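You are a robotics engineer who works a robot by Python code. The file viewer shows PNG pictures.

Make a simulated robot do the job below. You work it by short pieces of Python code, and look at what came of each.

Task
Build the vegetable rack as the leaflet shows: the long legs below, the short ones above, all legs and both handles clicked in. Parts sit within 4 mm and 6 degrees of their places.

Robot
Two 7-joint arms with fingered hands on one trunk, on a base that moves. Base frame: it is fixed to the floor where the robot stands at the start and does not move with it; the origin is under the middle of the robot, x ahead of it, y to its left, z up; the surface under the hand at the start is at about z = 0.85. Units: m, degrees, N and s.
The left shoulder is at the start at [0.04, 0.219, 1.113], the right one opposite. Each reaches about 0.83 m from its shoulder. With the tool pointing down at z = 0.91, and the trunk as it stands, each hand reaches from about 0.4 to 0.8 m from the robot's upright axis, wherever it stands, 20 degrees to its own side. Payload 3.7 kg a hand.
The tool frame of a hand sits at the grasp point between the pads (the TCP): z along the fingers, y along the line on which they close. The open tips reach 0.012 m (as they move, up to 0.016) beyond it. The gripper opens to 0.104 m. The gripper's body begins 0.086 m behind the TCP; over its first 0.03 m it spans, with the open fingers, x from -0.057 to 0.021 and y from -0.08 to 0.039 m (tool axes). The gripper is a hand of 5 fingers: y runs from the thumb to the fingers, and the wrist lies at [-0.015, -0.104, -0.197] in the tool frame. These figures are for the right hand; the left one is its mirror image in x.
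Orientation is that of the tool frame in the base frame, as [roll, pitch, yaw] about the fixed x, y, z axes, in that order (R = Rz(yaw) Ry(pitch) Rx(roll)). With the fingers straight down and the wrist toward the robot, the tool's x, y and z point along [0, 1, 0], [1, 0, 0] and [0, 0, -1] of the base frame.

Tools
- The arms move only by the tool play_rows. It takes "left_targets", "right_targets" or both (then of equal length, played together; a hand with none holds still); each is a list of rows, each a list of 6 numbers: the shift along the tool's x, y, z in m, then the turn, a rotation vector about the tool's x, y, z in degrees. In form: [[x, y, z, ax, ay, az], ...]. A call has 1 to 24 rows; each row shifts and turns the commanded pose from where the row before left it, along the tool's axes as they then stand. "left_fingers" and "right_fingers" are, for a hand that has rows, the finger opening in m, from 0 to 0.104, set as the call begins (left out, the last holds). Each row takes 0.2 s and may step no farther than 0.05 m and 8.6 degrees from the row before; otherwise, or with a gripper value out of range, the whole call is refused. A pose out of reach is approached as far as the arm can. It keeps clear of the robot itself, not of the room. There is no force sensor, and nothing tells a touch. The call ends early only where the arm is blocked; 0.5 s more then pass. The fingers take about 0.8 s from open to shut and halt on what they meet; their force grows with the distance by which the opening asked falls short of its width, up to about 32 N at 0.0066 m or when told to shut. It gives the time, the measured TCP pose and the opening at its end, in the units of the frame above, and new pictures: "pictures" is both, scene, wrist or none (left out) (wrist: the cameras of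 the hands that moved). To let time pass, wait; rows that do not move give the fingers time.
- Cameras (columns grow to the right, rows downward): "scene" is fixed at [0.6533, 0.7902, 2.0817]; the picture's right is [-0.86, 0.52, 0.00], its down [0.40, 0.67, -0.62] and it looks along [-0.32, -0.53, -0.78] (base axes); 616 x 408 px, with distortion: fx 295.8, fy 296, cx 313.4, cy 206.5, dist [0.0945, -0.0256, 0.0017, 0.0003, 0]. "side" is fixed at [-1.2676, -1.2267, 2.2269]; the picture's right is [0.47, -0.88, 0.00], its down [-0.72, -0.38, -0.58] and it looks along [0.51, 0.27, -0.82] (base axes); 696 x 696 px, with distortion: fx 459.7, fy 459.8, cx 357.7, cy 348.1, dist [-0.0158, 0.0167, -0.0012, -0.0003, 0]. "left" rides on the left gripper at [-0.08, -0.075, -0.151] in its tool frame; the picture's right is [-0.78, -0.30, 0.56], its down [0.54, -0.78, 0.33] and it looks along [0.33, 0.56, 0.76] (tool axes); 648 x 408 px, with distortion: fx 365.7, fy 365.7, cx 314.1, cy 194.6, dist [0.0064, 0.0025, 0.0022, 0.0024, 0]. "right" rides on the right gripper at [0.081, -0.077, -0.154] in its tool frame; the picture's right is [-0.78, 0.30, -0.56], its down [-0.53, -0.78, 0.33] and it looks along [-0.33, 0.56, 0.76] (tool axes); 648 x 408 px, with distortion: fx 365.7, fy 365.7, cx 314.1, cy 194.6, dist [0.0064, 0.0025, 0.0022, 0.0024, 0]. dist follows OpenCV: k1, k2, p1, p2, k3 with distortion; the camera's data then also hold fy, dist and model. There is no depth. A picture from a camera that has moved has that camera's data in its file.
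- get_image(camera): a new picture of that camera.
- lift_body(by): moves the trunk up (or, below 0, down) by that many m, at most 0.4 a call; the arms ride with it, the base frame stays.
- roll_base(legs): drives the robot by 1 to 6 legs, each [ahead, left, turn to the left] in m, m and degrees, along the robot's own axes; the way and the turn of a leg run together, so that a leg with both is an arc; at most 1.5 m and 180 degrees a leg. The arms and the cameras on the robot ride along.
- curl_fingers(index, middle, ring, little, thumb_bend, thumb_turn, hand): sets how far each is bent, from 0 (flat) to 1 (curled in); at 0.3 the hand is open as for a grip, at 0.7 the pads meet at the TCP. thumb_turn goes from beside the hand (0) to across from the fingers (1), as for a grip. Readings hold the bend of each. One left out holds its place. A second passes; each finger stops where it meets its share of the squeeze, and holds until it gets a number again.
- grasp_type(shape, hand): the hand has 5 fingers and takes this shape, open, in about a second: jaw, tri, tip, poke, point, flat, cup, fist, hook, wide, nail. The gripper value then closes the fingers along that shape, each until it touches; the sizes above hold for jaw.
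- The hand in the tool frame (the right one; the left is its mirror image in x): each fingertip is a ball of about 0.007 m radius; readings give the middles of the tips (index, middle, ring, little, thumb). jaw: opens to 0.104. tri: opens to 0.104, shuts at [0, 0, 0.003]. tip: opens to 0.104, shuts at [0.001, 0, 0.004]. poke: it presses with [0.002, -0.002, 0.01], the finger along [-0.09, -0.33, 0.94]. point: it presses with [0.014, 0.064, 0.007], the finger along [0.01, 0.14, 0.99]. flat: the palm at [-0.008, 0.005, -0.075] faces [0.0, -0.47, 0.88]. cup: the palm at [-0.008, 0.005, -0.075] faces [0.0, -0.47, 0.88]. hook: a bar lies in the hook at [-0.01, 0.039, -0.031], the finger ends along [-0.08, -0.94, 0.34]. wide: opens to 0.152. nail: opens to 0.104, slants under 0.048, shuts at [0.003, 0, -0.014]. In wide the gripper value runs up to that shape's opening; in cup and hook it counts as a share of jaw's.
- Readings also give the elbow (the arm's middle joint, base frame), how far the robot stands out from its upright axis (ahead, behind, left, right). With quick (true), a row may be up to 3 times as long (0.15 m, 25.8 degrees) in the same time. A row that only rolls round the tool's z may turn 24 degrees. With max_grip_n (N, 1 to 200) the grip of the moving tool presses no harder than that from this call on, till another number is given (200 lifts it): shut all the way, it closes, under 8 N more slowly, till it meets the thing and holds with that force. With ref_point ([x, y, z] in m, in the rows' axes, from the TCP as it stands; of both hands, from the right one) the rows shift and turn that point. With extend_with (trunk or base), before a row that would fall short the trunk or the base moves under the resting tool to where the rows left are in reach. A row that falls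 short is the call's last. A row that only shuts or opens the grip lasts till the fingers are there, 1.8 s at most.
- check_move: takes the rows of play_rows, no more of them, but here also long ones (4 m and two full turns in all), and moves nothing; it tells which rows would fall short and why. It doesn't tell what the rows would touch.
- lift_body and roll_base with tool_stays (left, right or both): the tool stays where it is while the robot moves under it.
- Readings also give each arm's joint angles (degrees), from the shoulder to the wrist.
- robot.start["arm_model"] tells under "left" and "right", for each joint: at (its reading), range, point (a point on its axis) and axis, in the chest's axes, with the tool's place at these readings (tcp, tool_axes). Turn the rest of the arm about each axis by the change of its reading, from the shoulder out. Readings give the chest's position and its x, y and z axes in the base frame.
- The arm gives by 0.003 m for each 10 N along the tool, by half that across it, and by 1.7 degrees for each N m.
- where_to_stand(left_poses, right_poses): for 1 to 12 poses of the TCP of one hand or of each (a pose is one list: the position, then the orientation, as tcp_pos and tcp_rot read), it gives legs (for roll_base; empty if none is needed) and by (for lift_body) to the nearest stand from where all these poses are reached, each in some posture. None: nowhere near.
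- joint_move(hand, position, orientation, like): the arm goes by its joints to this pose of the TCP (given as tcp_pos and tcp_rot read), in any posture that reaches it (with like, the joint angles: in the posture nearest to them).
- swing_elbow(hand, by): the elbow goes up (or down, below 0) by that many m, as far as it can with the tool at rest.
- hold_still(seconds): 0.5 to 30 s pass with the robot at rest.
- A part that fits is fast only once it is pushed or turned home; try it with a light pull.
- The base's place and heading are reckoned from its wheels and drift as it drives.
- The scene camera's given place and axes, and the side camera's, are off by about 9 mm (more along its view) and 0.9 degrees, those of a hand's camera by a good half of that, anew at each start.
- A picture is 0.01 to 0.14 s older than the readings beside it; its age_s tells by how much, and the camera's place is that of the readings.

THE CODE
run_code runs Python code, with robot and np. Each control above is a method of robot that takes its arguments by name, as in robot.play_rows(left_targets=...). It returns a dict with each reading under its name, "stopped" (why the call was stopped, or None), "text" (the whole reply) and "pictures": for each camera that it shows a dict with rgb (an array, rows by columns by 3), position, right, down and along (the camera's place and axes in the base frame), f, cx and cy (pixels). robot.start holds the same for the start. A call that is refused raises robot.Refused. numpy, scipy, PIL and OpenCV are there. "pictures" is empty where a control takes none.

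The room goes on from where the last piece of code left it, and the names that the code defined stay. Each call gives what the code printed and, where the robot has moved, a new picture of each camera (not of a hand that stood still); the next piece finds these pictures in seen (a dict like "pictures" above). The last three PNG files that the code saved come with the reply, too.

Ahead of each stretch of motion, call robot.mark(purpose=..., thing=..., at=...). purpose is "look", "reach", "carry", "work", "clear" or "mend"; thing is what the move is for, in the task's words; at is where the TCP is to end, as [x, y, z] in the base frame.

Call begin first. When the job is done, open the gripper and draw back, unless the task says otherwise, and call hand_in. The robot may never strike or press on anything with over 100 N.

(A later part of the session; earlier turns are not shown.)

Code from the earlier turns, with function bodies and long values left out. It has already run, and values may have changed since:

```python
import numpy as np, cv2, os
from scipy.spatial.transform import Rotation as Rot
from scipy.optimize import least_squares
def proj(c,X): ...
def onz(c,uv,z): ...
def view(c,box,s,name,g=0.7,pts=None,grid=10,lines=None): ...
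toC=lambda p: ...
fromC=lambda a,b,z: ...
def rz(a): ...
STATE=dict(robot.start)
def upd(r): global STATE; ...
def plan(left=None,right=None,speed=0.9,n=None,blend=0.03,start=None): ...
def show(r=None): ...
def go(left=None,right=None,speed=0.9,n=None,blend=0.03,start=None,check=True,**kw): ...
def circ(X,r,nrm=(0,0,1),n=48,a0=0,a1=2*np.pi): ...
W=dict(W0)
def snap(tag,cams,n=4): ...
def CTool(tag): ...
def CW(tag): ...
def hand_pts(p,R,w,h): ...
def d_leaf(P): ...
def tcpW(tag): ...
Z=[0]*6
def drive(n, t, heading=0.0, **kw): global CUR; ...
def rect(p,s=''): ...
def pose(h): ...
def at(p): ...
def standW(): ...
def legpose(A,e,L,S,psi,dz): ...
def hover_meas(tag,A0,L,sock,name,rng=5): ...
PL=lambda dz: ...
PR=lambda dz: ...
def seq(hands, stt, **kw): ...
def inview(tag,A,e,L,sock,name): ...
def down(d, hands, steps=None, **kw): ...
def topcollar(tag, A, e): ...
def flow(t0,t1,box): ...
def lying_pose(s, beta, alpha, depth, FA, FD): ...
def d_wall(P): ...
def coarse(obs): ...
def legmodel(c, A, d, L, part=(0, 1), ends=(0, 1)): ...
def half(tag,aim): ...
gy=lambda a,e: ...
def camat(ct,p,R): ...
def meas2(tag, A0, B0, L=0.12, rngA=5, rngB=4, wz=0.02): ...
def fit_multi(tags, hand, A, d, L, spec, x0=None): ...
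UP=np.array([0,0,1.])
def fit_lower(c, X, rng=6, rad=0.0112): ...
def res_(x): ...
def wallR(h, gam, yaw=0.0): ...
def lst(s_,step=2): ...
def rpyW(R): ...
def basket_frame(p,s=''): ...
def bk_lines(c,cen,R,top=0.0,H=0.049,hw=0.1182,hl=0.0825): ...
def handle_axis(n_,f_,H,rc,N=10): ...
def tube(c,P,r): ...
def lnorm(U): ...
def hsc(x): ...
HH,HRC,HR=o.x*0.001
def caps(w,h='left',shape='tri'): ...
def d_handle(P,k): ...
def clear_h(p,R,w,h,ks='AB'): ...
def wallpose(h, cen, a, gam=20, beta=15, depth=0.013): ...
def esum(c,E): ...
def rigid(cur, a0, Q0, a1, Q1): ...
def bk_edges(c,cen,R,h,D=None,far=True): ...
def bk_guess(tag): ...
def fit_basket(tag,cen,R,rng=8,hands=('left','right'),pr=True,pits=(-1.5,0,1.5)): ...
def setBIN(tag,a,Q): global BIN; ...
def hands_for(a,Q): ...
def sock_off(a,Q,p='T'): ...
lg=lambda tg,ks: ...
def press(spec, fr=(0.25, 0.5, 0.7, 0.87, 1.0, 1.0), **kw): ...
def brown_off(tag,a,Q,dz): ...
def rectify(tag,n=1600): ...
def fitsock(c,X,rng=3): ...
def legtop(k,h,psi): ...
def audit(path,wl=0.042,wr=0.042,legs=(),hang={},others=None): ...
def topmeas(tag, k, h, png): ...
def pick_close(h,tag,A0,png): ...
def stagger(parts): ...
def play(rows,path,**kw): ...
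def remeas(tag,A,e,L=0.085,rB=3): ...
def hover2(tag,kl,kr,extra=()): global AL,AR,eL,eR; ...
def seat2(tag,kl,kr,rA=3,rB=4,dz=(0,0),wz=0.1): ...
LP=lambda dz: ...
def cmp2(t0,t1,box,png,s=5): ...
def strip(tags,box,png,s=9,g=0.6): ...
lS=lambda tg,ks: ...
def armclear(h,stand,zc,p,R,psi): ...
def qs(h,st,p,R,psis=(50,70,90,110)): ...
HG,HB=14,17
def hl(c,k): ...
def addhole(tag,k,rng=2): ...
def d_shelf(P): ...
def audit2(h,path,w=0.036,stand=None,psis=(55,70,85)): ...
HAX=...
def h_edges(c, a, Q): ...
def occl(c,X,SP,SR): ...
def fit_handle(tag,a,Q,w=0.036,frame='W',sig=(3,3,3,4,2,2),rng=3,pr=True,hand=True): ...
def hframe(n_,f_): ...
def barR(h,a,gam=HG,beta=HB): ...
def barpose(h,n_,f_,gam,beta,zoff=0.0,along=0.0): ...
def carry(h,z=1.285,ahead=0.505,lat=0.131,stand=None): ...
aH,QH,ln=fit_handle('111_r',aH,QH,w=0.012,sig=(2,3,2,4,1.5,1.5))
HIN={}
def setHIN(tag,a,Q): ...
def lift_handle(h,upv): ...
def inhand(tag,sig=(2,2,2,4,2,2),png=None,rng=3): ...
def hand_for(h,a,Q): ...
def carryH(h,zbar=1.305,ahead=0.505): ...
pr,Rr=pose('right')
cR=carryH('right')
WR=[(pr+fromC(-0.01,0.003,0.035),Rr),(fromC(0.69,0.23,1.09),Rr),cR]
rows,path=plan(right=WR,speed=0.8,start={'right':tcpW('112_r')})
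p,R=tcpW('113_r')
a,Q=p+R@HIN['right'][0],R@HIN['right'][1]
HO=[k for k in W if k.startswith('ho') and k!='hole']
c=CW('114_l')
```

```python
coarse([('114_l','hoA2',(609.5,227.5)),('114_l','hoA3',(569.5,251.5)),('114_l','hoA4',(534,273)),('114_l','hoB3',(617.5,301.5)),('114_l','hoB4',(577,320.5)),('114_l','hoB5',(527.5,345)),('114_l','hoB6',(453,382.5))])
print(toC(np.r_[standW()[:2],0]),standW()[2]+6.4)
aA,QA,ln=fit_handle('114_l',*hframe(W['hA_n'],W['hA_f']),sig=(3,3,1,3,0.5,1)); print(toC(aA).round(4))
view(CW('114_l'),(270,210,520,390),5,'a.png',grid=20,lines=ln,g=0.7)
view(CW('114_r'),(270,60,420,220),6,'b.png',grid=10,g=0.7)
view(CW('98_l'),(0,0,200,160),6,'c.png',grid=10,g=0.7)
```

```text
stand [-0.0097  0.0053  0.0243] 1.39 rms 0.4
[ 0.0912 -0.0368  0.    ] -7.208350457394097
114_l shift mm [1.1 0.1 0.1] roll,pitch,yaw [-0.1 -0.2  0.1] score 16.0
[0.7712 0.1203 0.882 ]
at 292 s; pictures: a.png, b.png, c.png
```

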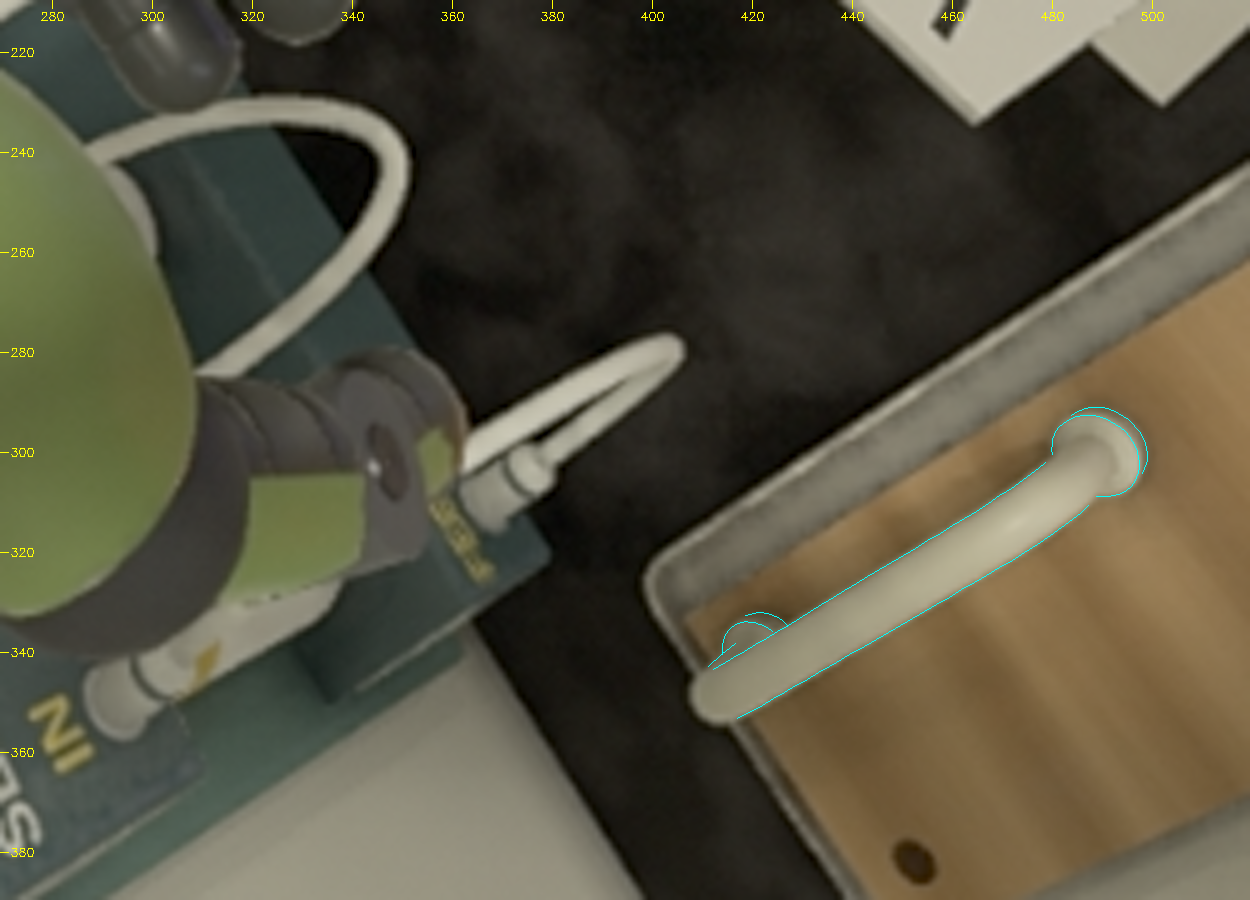

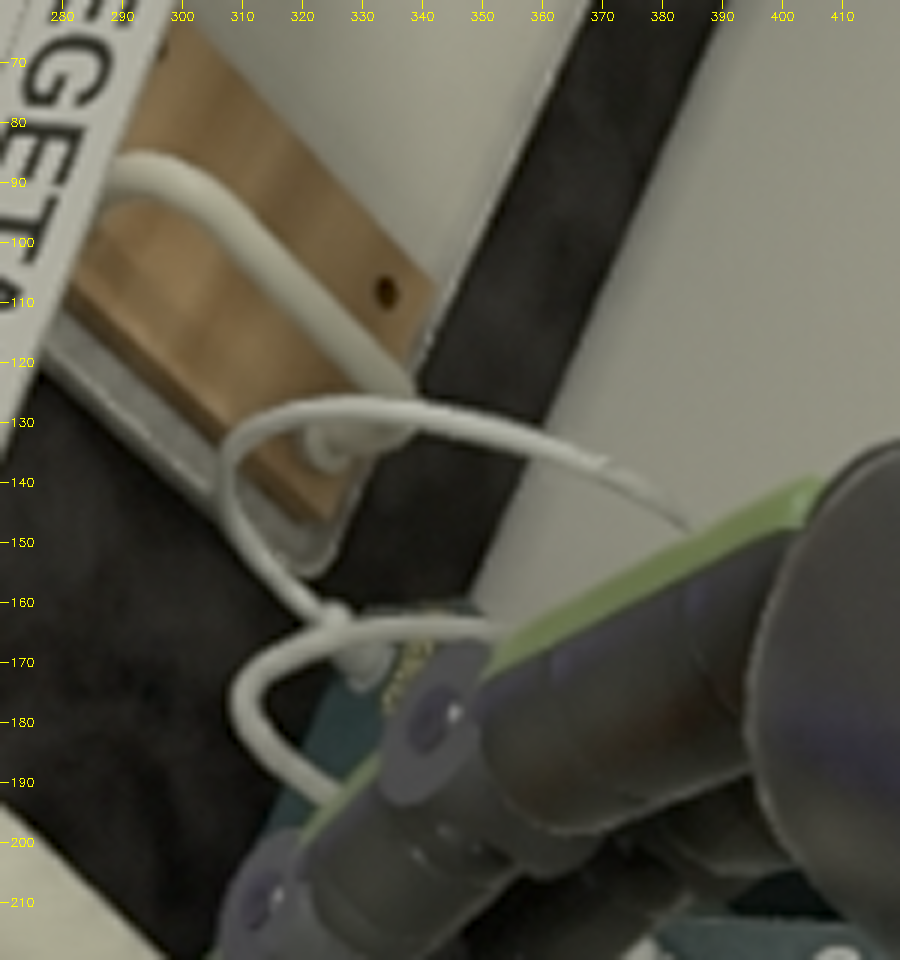

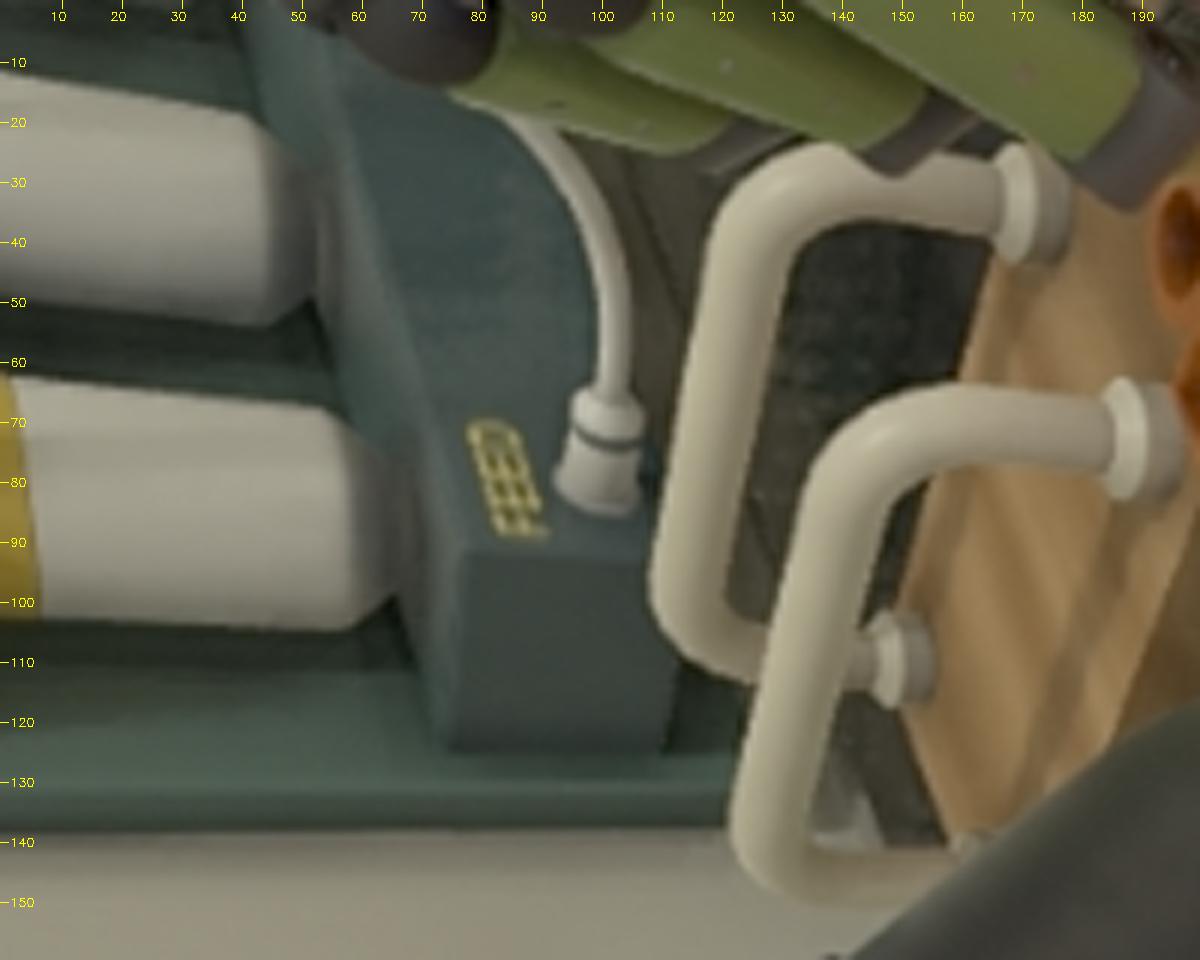

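```python
def tri2(obs,x0): 
    cs=[(CW(t),np.array(uv,float)) for t,uv in obs]; s=least_squares(lambda X:np.concatenate([proj(c,X)[0]-uv for c,uv in cs]),x0); return s.x,np.abs(s.fun).max()
X,e=tri2([('114_l',(376,303)),('114_r',(325,163)),('98_l',(101,68))],fromC(0.85,0.04,0.92)); print('feed port',toC(X).round(3),e)
tH=toC(X)[1]; cr=CW('114_r'); cl=CW('114_l')
HOSE=[]
for uv in((318,156),(308,142),(311,131),(325,126.5),(340,128),(360,134),(372,138),(383,146)):
    # point on the ray whose picture in the left camera lies nearest to the hose there
    P0=onz(cr,[uv],0.9)[0]; S=[cr['position']+(P0-cr['position'])*s for s in np.linspace(0.5,1.1,600)]; S=[p for p in S if abs(toC(p)[1]-tH)<0.001]; HOSE.append(S[0]); print(toC(S[0]).round(3),proj(cl,S[0])[0].round())
HOSE=np.vstack([np.linspace(HOSE[i],HOSE[i+1],6) for i in range(len(HOSE)-1)])
nA,fA=aA-QA[:,0]*0.065,aA+QA[:,0]*0.065
gA=barpose('left',nA,fA,HG,HB); aimL=(gA[0]+UP*0.04,gA[1])
WL=[(fromC(0.665,0.145,1.14),gA[1]),(fromC(0.735,0.14,1.03),gA[1]),aimL]
rows,path=plan(left=WL,speed=0.8,start={'left':tcpW('114_l')}); audit2('left',path['left']+[gA])
print([int(1000*(np.linalg.norm(X_[:,None]-HOSE[None],axis=2).min(1)-Rr_-0.003).min()) for p,R in path['left']+[gA] for N_,X_,Rr_ in [hand_pts(p,R,0.036,'left')]])
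print(robot.check_move(**rows)['text'][:80])
```

```text
feed port [0.837 0.039 0.925] 1.0661326762981957
[0.811 0.038 0.934] [385. 296.]
[0.768 0.038 0.947] [400. 283.]
[0.743 0.038 0.981] [402. 279.]
[0.739 0.038 1.019] [391. 285.]
[0.749 0.038 1.046] [375. 294.]
[0.77  0.038 1.072] [352. 309.]
[0.784 0.038 1.086] [337. 318.]
[0.806 0.038 1.093] [323. 329.]
[0.612 0.034 1.261] shelf 81 leaf 126 {'A': '344m', 'B': '363t'} forearm [238, 270, 295] q4 78
[0.621 0.052 1.241] shelf 76 leaf 107 {'A': '318m', 'B': '336t'} forearm [236, 265, 285] q4 80
[0.632 0.077 1.214] shelf 69 leaf 84 {'A': '283m', 'B': '301t'} forearm [233, 256, 271] q4 81
[0.644 0.101 1.188] shelf 63 leaf 70 {'A': '250m', 'B': '267t'} forearm [228, 246, 257] q4 82
[0.656 0.126 1.161] shelf 58 leaf 70 {'A': '218m', 'B': '234m'} forearm [223, 237, 244] q4 81
[0.671 0.142 1.132] shelf 59 leaf 70 {'A': '185m', 'B': '198i'} forearm [213, 223, 228] q4 79
[0.69  0.143 1.1  ] shelf 69 leaf 79 {'A': '150i', 'B': '165i'} forearm [193, 202, 205] q4 75
[0.711 0.142 1.068] shelf 91 leaf 87 {'A': '115i', 'B': '132t'} forearm [173, 181, 185] q4 70
[0.731 0.139 1.036] shelf 118 leaf 105 {'A': '81i', 'B': '100t'} forearm [155, 163, 167] q4 63
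[0.75  0.131 1.005] shelf 149 leaf 102 {'A': '50i', 'B': '72t'} forearm [136, 143, 148] q4 55
[0.764 0.124 0.981] shelf 172 leaf 96 {'A': '31i', 'B': '56t'} forearm [121, 128, 133] q4 47
[0.771 0.12  0.97 ] shelf 183 leaf 95 {'A': '23i', 'B': '49t'} forearm [113, 120, 125] q4 43
[0.771 0.12  0.93 ] shelf 223 leaf 100 {'A': '11t', 'B': '30t'} forearm [102, 108, 111] q4 40
[224, 203, 176, 153, 136, 119, 93, 66, 43, 28, 24, 21, 20]
every row is in reach
left fingertips at the last pose, as now bent (base frame)
at 292 s; pictures: scene, side
```

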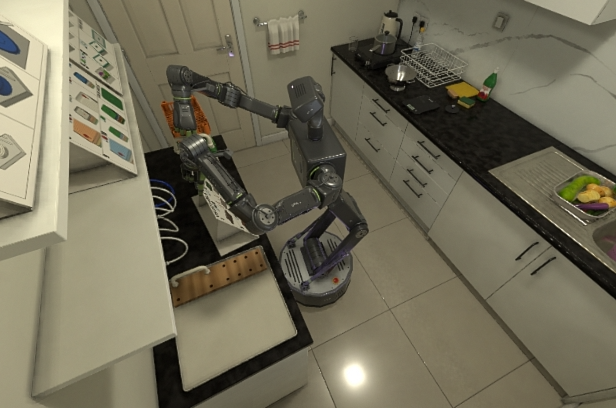

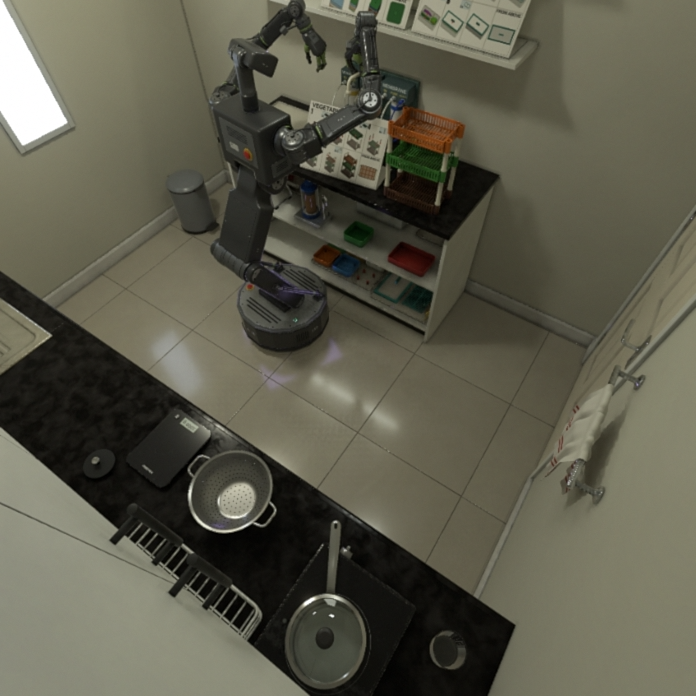

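```python
gA=barpose('left',nA,fA,HG,12); aimL=(gA[0]+UP*0.04,gA[1])
WL=[(fromC(0.665,0.145,1.14),gA[1]),(fromC(0.735,0.14,1.03),gA[1]),aimL]
rows,path=plan(left=WL,speed=0.8,start={'left':tcpW('114_l')})
print([int(1000*(np.linalg.norm(X_[:,None]-HOSE[None],axis=2).min(1)-Rr_-0.003).min()) for p,R in path['left']+[gA] for N_,X_,Rr_ in [hand_pts(p,R,0.036,'left')]],qs('left',standW(),*gA))
play(rows,path); show()
snap('115',['left'],3)
aA,QA,ln=fit_handle('115_l',aA,QA,sig=(3,3,1,2,0.5,1)); print(toC(aA).round(4))
view(CW('115_l'),(180,140,510,390),4,'a.png',grid=20,lines=ln,g=0.7)
```

```text
[224, 203, 176, 154, 137, 120, 95, 69, 46, 34, 27, 25, 23] 50:m38 q4 40 q6 -77 | 70:m38 q4 40 q6 -70 | 90:m38 q4 40 q6 -63 | 110:m34 q4 40 q6 -57
left rows 12 err mm [1.9 0.2 0.5] deg 0.33
t=295.9 stopped: None base [0.0962, -0.0521, -15.0] chest [0.1026, -0.0522, 1.2228]
  left [0.7926, 0.0112, 0.9704] [-167.6, -13.6, -10.8] w 0.0373 q [76.9, 28.6, -64.9, 46.7, 88.3, -75.1, -75.9] el [0.5018, 0.2086, 1.1656]
  right [0.5545, -0.3113, 1.309] [-166.5, 14.8, 169.9] w 0.0129 q [109.3, 26.7, -60.3, 70.0, 102.2, -104.5, -44.8] el [0.3094, -0.4648, 1.3266]
115_l shift mm [-1.2 -1.2 -0. ] roll,pitch,yaw [ 0.2 -0.2  0.3] score 12.0
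[0.7701 0.1193 0.882 ]
at 296 s; pictures: scene, left, side, a.png
```

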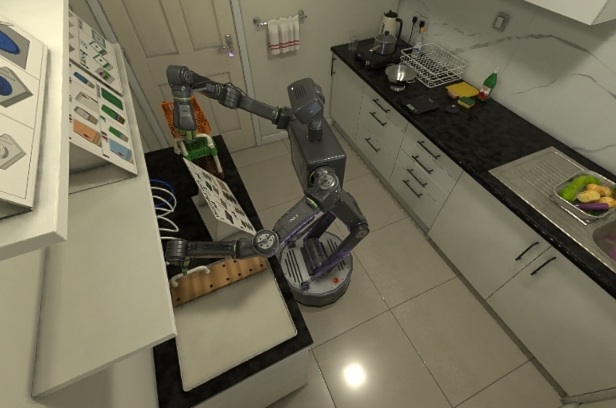

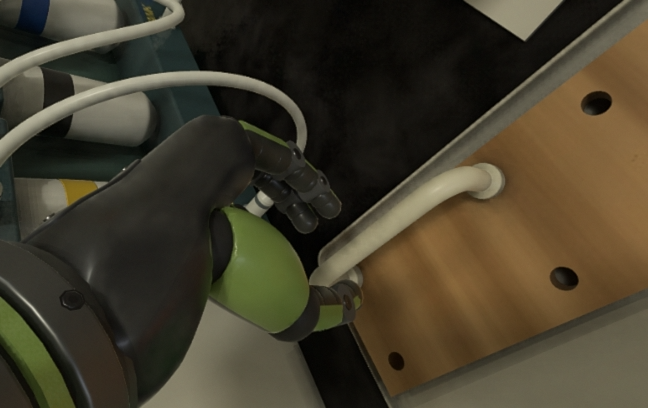

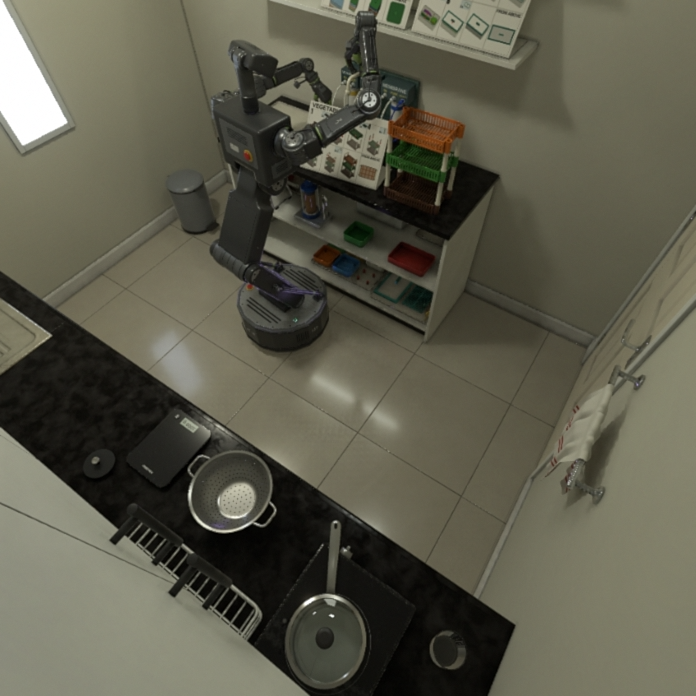

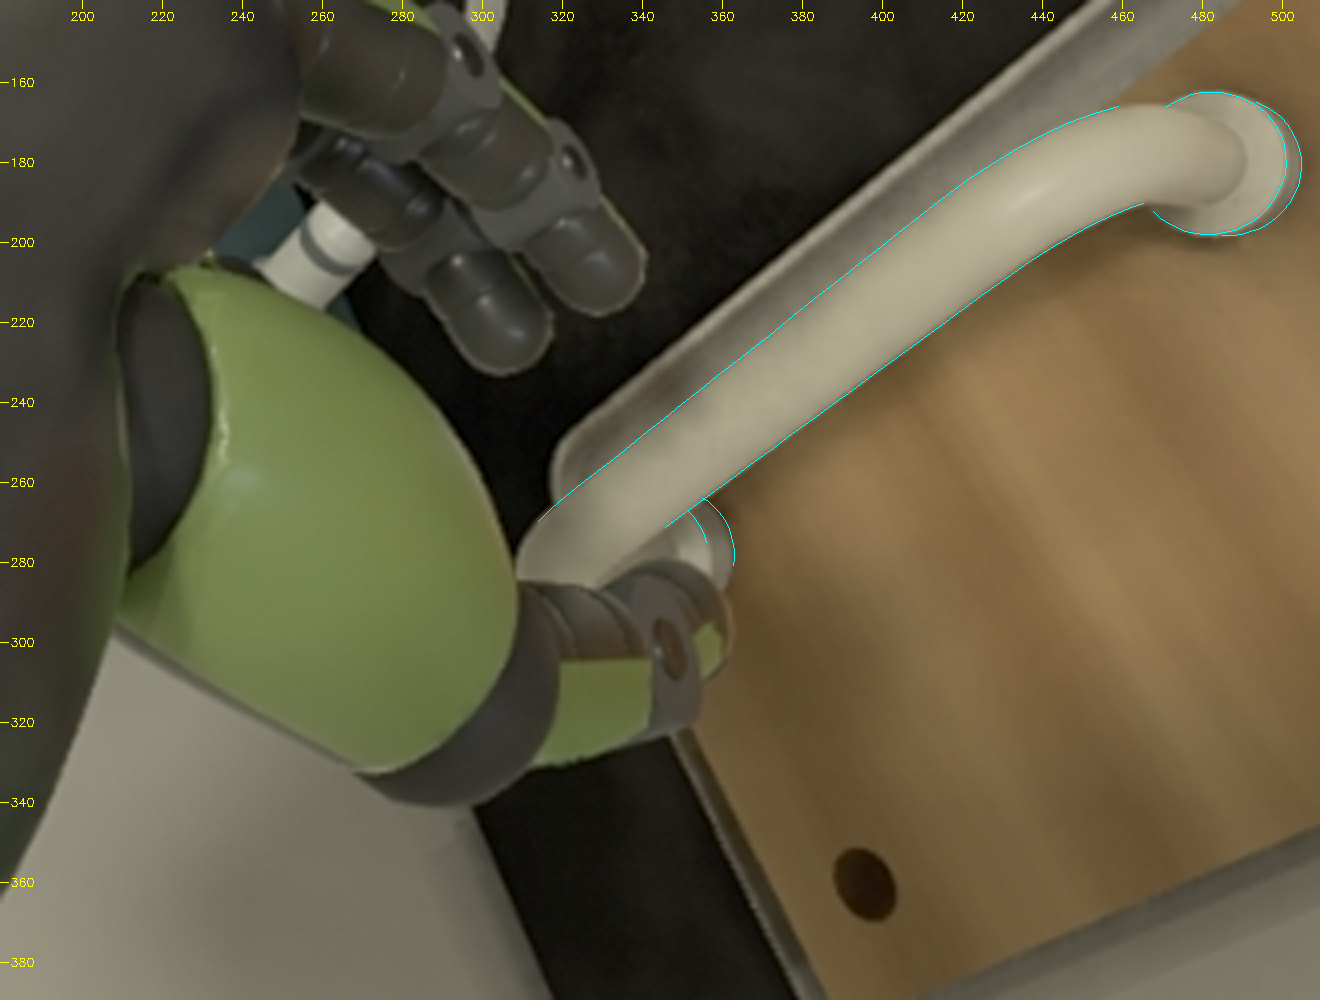

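```python
nA,fA=aA-QA[:,0]*0.065,aA+QA[:,0]*0.065
gA=barpose('left',nA,fA,HG,12,zoff=-0.0005)
r=go(left=[gA],n=4,start={'left':half('115_l',aimL)})
snap('116',['left'],3)
aA,QA,ln=fit_handle('116_l',aA,QA,sig=(2,2,1,2,0.5,1)); p,R=tcpW('116_l'); print('bar middle in the tool',(R.T@(aA+QA[:,2]*HH-p)*1000).round(1),'dir',(R.T@QA[:,0]).round(3))
view(CW('116_l'),(180,140,510,390),4,'a.png',grid=20,lines=ln,g=0.7); print(STATE['left_fingertips'])
```

```text
left rows 4 err mm [-1.4  1.7  0.4] deg 0.10
116_l shift mm [0.2 0.8 0. ] roll,pitch,yaw [-0.   0.1 -0. ] score 10.2
bar middle in the tool [2.1 0.6 2. ] dir [ 0.972 -0.     0.237]
[[-0.0088, 0.0262, 0.0038], [0.0089, 0.0252, 0.0042], [0.0253, -0.0072, -0.0557], [0.0364, -0.0083, -0.0627], [-0.0001, -0.0259, 0.003]]
at 297 s; pictures: scene, left, side, a.png
```

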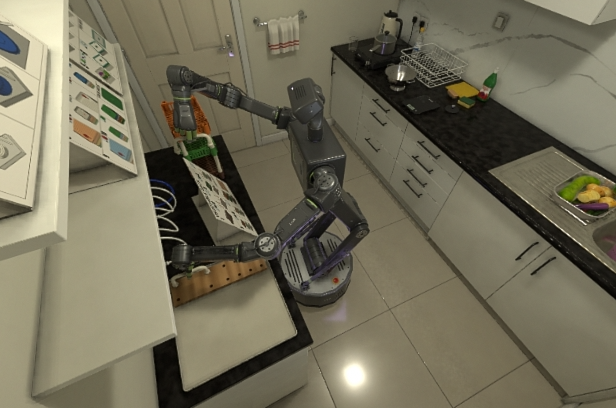

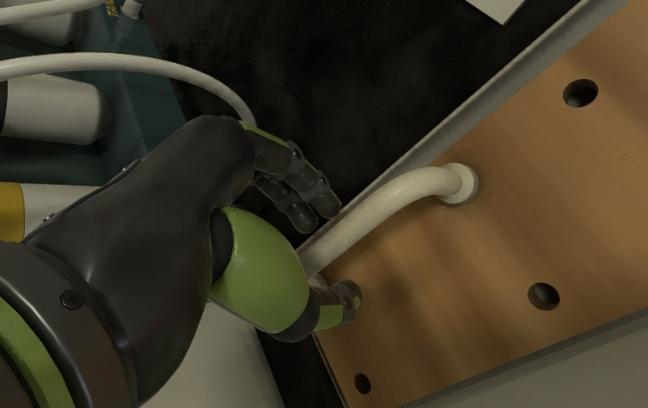

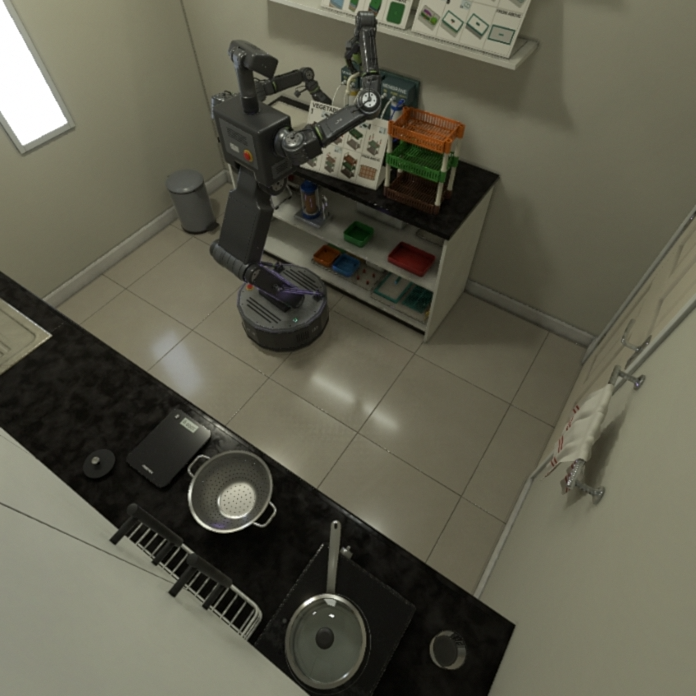

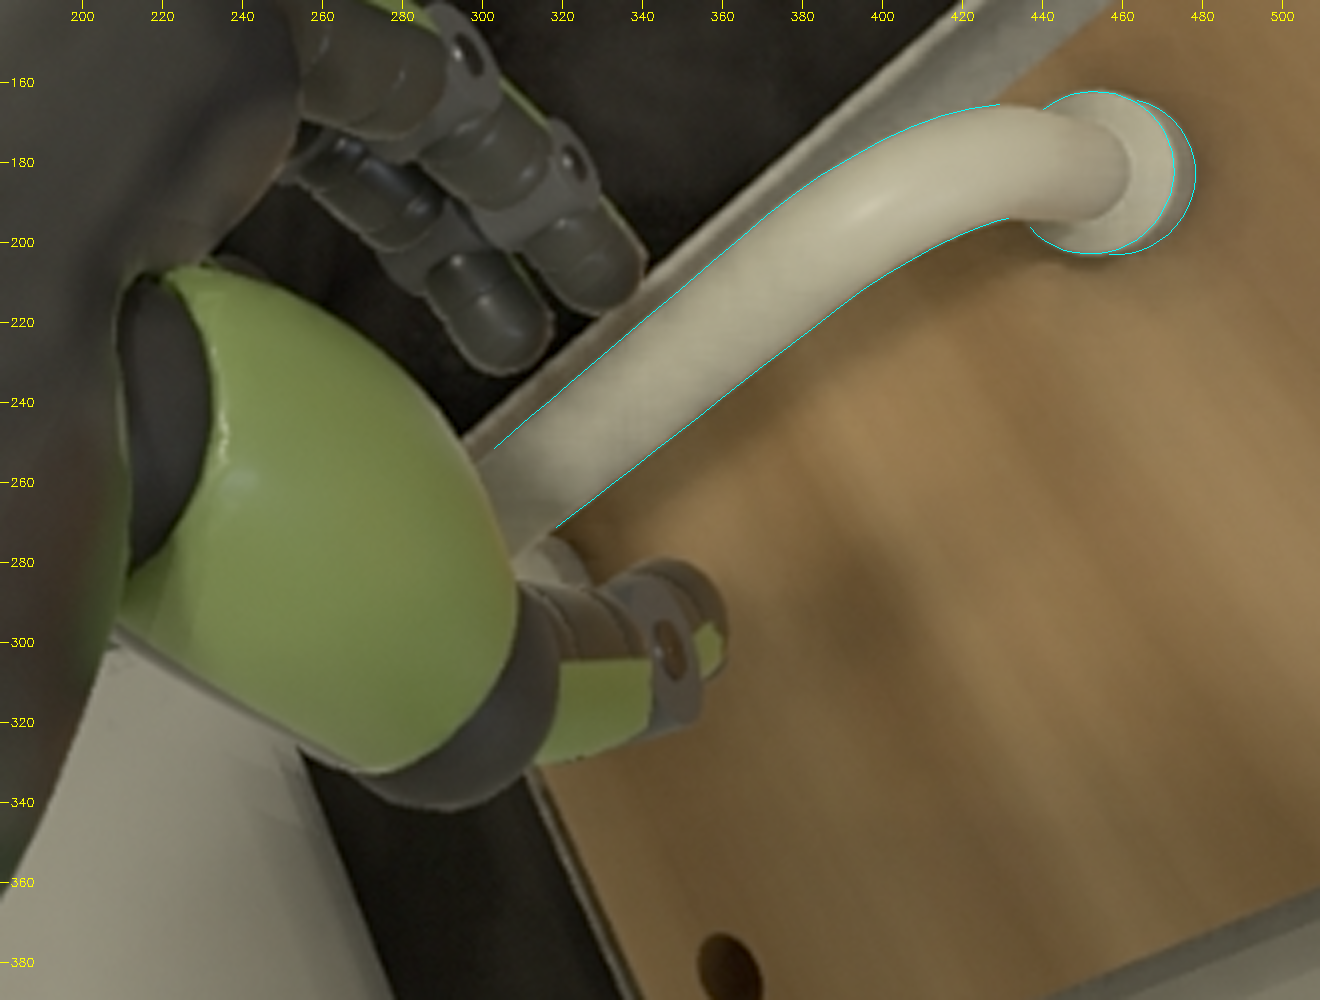

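```python
r=upd(robot.play_rows(left_targets=[Z],left_fingers=0,max_grip_n=20))
print(r['left_gripper_width'],r['left_bend'],r['left_fingertips'],r['clock'])
snap('117',['left'],3); setHIN('117_l',aA,QA); _=inhand('117_l',sig=(2,3,2,4,1.5,1.5),png='a.png')
a,Q=HIN['left']; bar=a+Q[:,2]*HH
if 0.010<r['left_gripper_width']<0.017 and abs(bar[2]-0.002)<0.004:
    robot.mark(purpose='carry',thing='handle',at=at(carry('left',1.305)[0]))
    lift_handle('left',tcpW('117_l')[1]@Q[:,2]); snap('118',['left'],3); _=inhand('118_l',png='b.png')
```

```text
0.0106 [0.69, 0.68, 0.96, 0.97, 0.64, 1.0] [[-0.0092, 0.0098, 0.0039], [0.0093, 0.0095, 0.0046], [0.0251, -0.0076, -0.0562], [0.036, -0.0084, -0.063], [-0.0007, -0.0139, 0.0032]] 298.8
117_l shift mm [ 0.1  2.5 -0.9] roll,pitch,yaw [-3.3  0.   0.2] score 8.9
 bar in tool [ 1.8 -1.4  3.4] world [0.7703 0.12   0.8811] [-3.1 -0.2  0.1]
None [ 1.7  0.8 28.8] 0.0091 [[-0.0081, 0.0092, 0.004], [0.0095, 0.0103, 0.0033], [0.0251, -0.0056, -0.0651], [0.0364, -0.0061, -0.0697], [0.0001, -0.0126, 0.0018]]
118_l shift mm [ 0.7 -0.9  1.1] roll,pitch,yaw [1.9 1.  0.9] score 9.7
 bar in tool [ 2.7 -0.9  2.4] world [0.7726 0.1216 0.9112] [-1.3  0.8  1. ]
at 300 s; pictures: scene, left, side, a.png, b.png
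```

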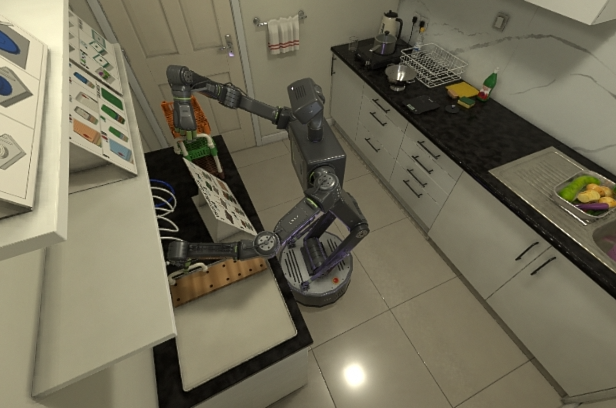

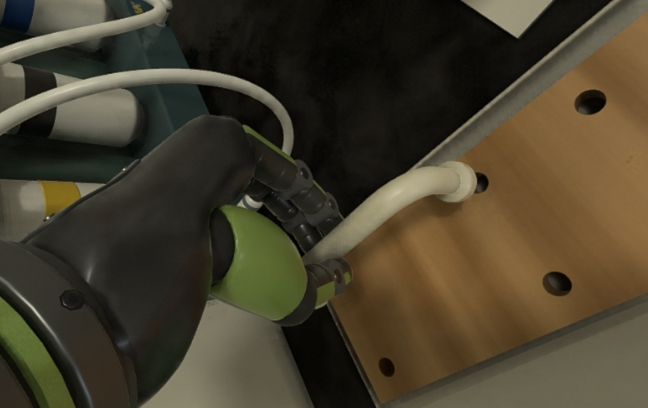

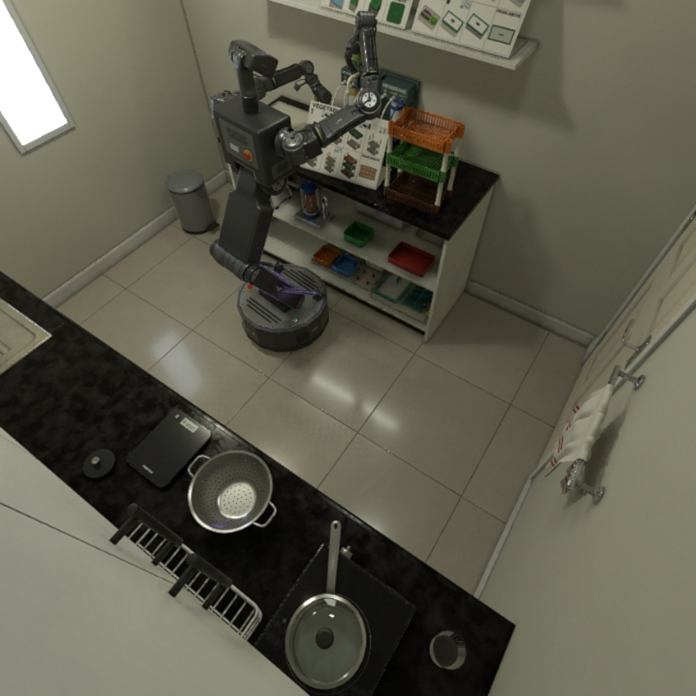

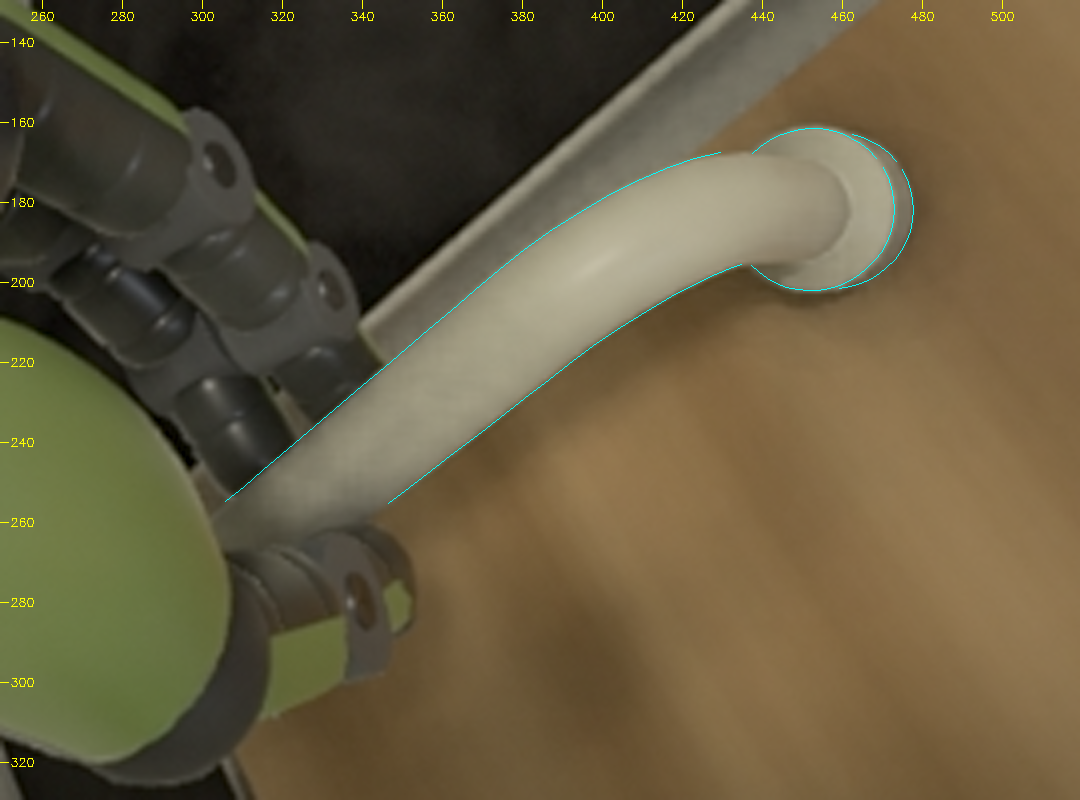

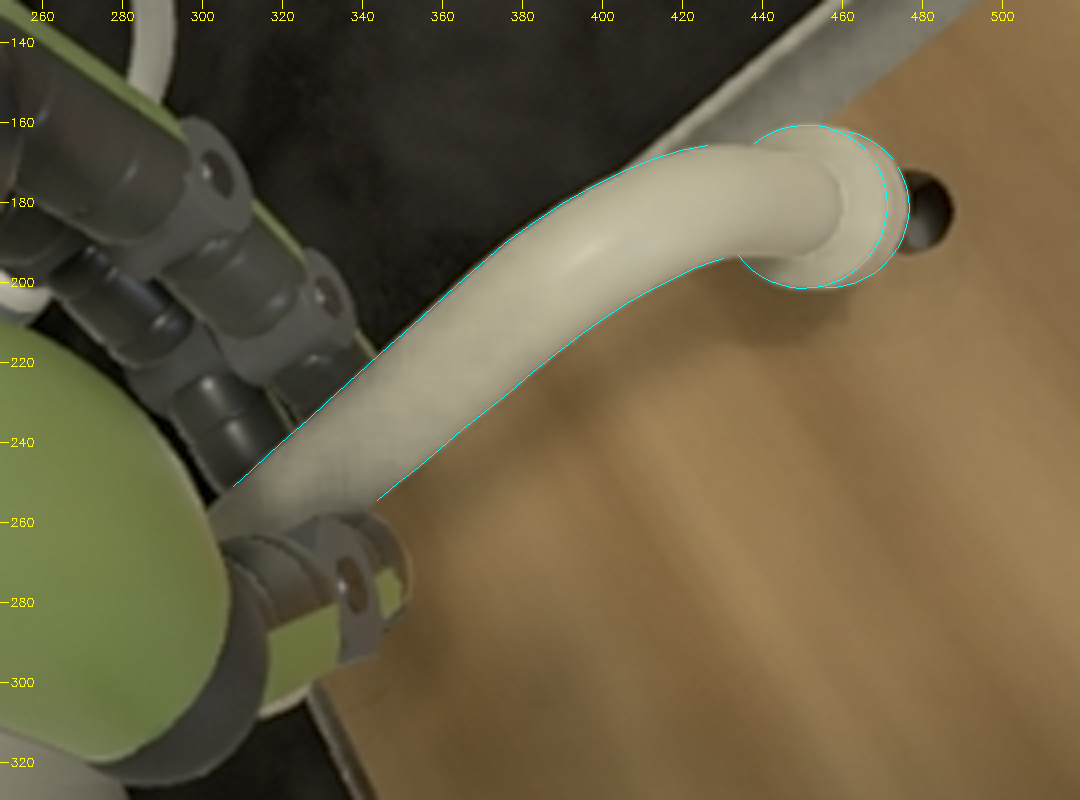

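```python
pl,Rl=pose('left'); cL=carryH('left')
WL=[(fromC(0.752,0.137,1.0),Rl),(fromC(0.665,0.15,1.13),Rl),(fromC(0.622,0.115,1.24),cL[1]),cL]
rows,path=plan(left=WL,speed=0.8,start={'left':tcpW('118_l')})
for p,R in path['left']:
    N_,X_,Rr_=hand_pts(p,R,0.012,'left'); a,Q=p+R@HIN['left'][0],R@HIN['left'][1]; Hp=a+np.vstack([HAX,[[-0.065,0,-0.02],[0.065,0,-0.02]]])@Q.T
    print(toC(p).round(3),'shelf %.0f'%((d_shelf(X_)-Rr_).min()*1000),'leaf %.0f %.0f'%((d_leaf(X_)-Rr_).min()*1000,(d_leaf(Hp).min()-0.011)*1000),'hose %.0f'%(1000*(np.linalg.norm(X_[:,None]-HOSE[None],axis=2).min(1)-Rr_-0.003).min()))
play(rows,path)
snap('119',['left','right'],3); _=inhand('119_l',png='a.png'); _=inhand('119_r',png='b.png'); show()
```

```text
[0.765 0.126 0.97 ] shelf 188 leaf 109 180 hose 33
[0.753 0.134 0.996] shelf 162 leaf 114 163 hose 39
[0.733 0.14  1.029] shelf 130 leaf 109 137 hose 51
[0.712 0.143 1.06 ] shelf 102 leaf 90 113 hose 72
[0.69  0.146 1.093] shelf 80 leaf 84 95 hose 98
[0.669 0.148 1.126] shelf 66 leaf 78 87 hose 128
[0.653 0.141 1.16 ] shelf 60 leaf 84 81 hose 153
[0.64  0.129 1.195] shelf 64 leaf 97 75 hose 177
[0.627 0.117 1.229] shelf 70 leaf 114 82 hose 204
[0.618 0.094 1.256] shelf 74 leaf 131 88 hose 223
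[0.612 0.063 1.28 ] shelf 77 leaf 150 100 hose 241
[0.607 0.04  1.298] shelf 80 leaf 168 116 hose 258
[0.605 0.03  1.306] shelf 80 leaf 176 125 hose 266
left rows 13 err mm [-3. -1.  0.] deg 0.26
119_l shift mm [ 0.3 -0.   0.5] roll,pitch,yaw [ 0.3  0.1 -0.2] score 9.8
 bar in tool [ 3.1 -1.   2. ] world [0.6061 0.0295 1.2589] [ 0.4 -0.1 -7.4]
119_r shift mm [ 0.3  0.6 -0. ] roll,pitch,yaw [ 0.8 -1.4 -1.7] score 9.8
 bar in tool [1.4 4.5 2. ] world [ 0.5801 -0.229   1.2593] [-1.1 -0.3 -8.5]
t=303.2 stopped: None base [0.0962, -0.0521, -14.9] chest [0.1005, -0.0526, 1.2216]
  left [0.6114, -0.0566, 1.3064] [-166.2, -14.6, -19.3] w 0.0085 q [109.8, 27.7, -61.5, 72.9, 103.5, -103.5, -42.0] el [0.4872, 0.2083, 1.3261]
  right [0.5543, -0.3117, 1.3091] [-166.4, 15.0, 169.8] w 0.0138 q [109.5, 26.6, -60.3, 69.7, 102.2, -104.5, -45.0] el [0.3075, -0.464, 1.3307]
at 303 s; pictures: scene, left, side, a.png, b.png
```

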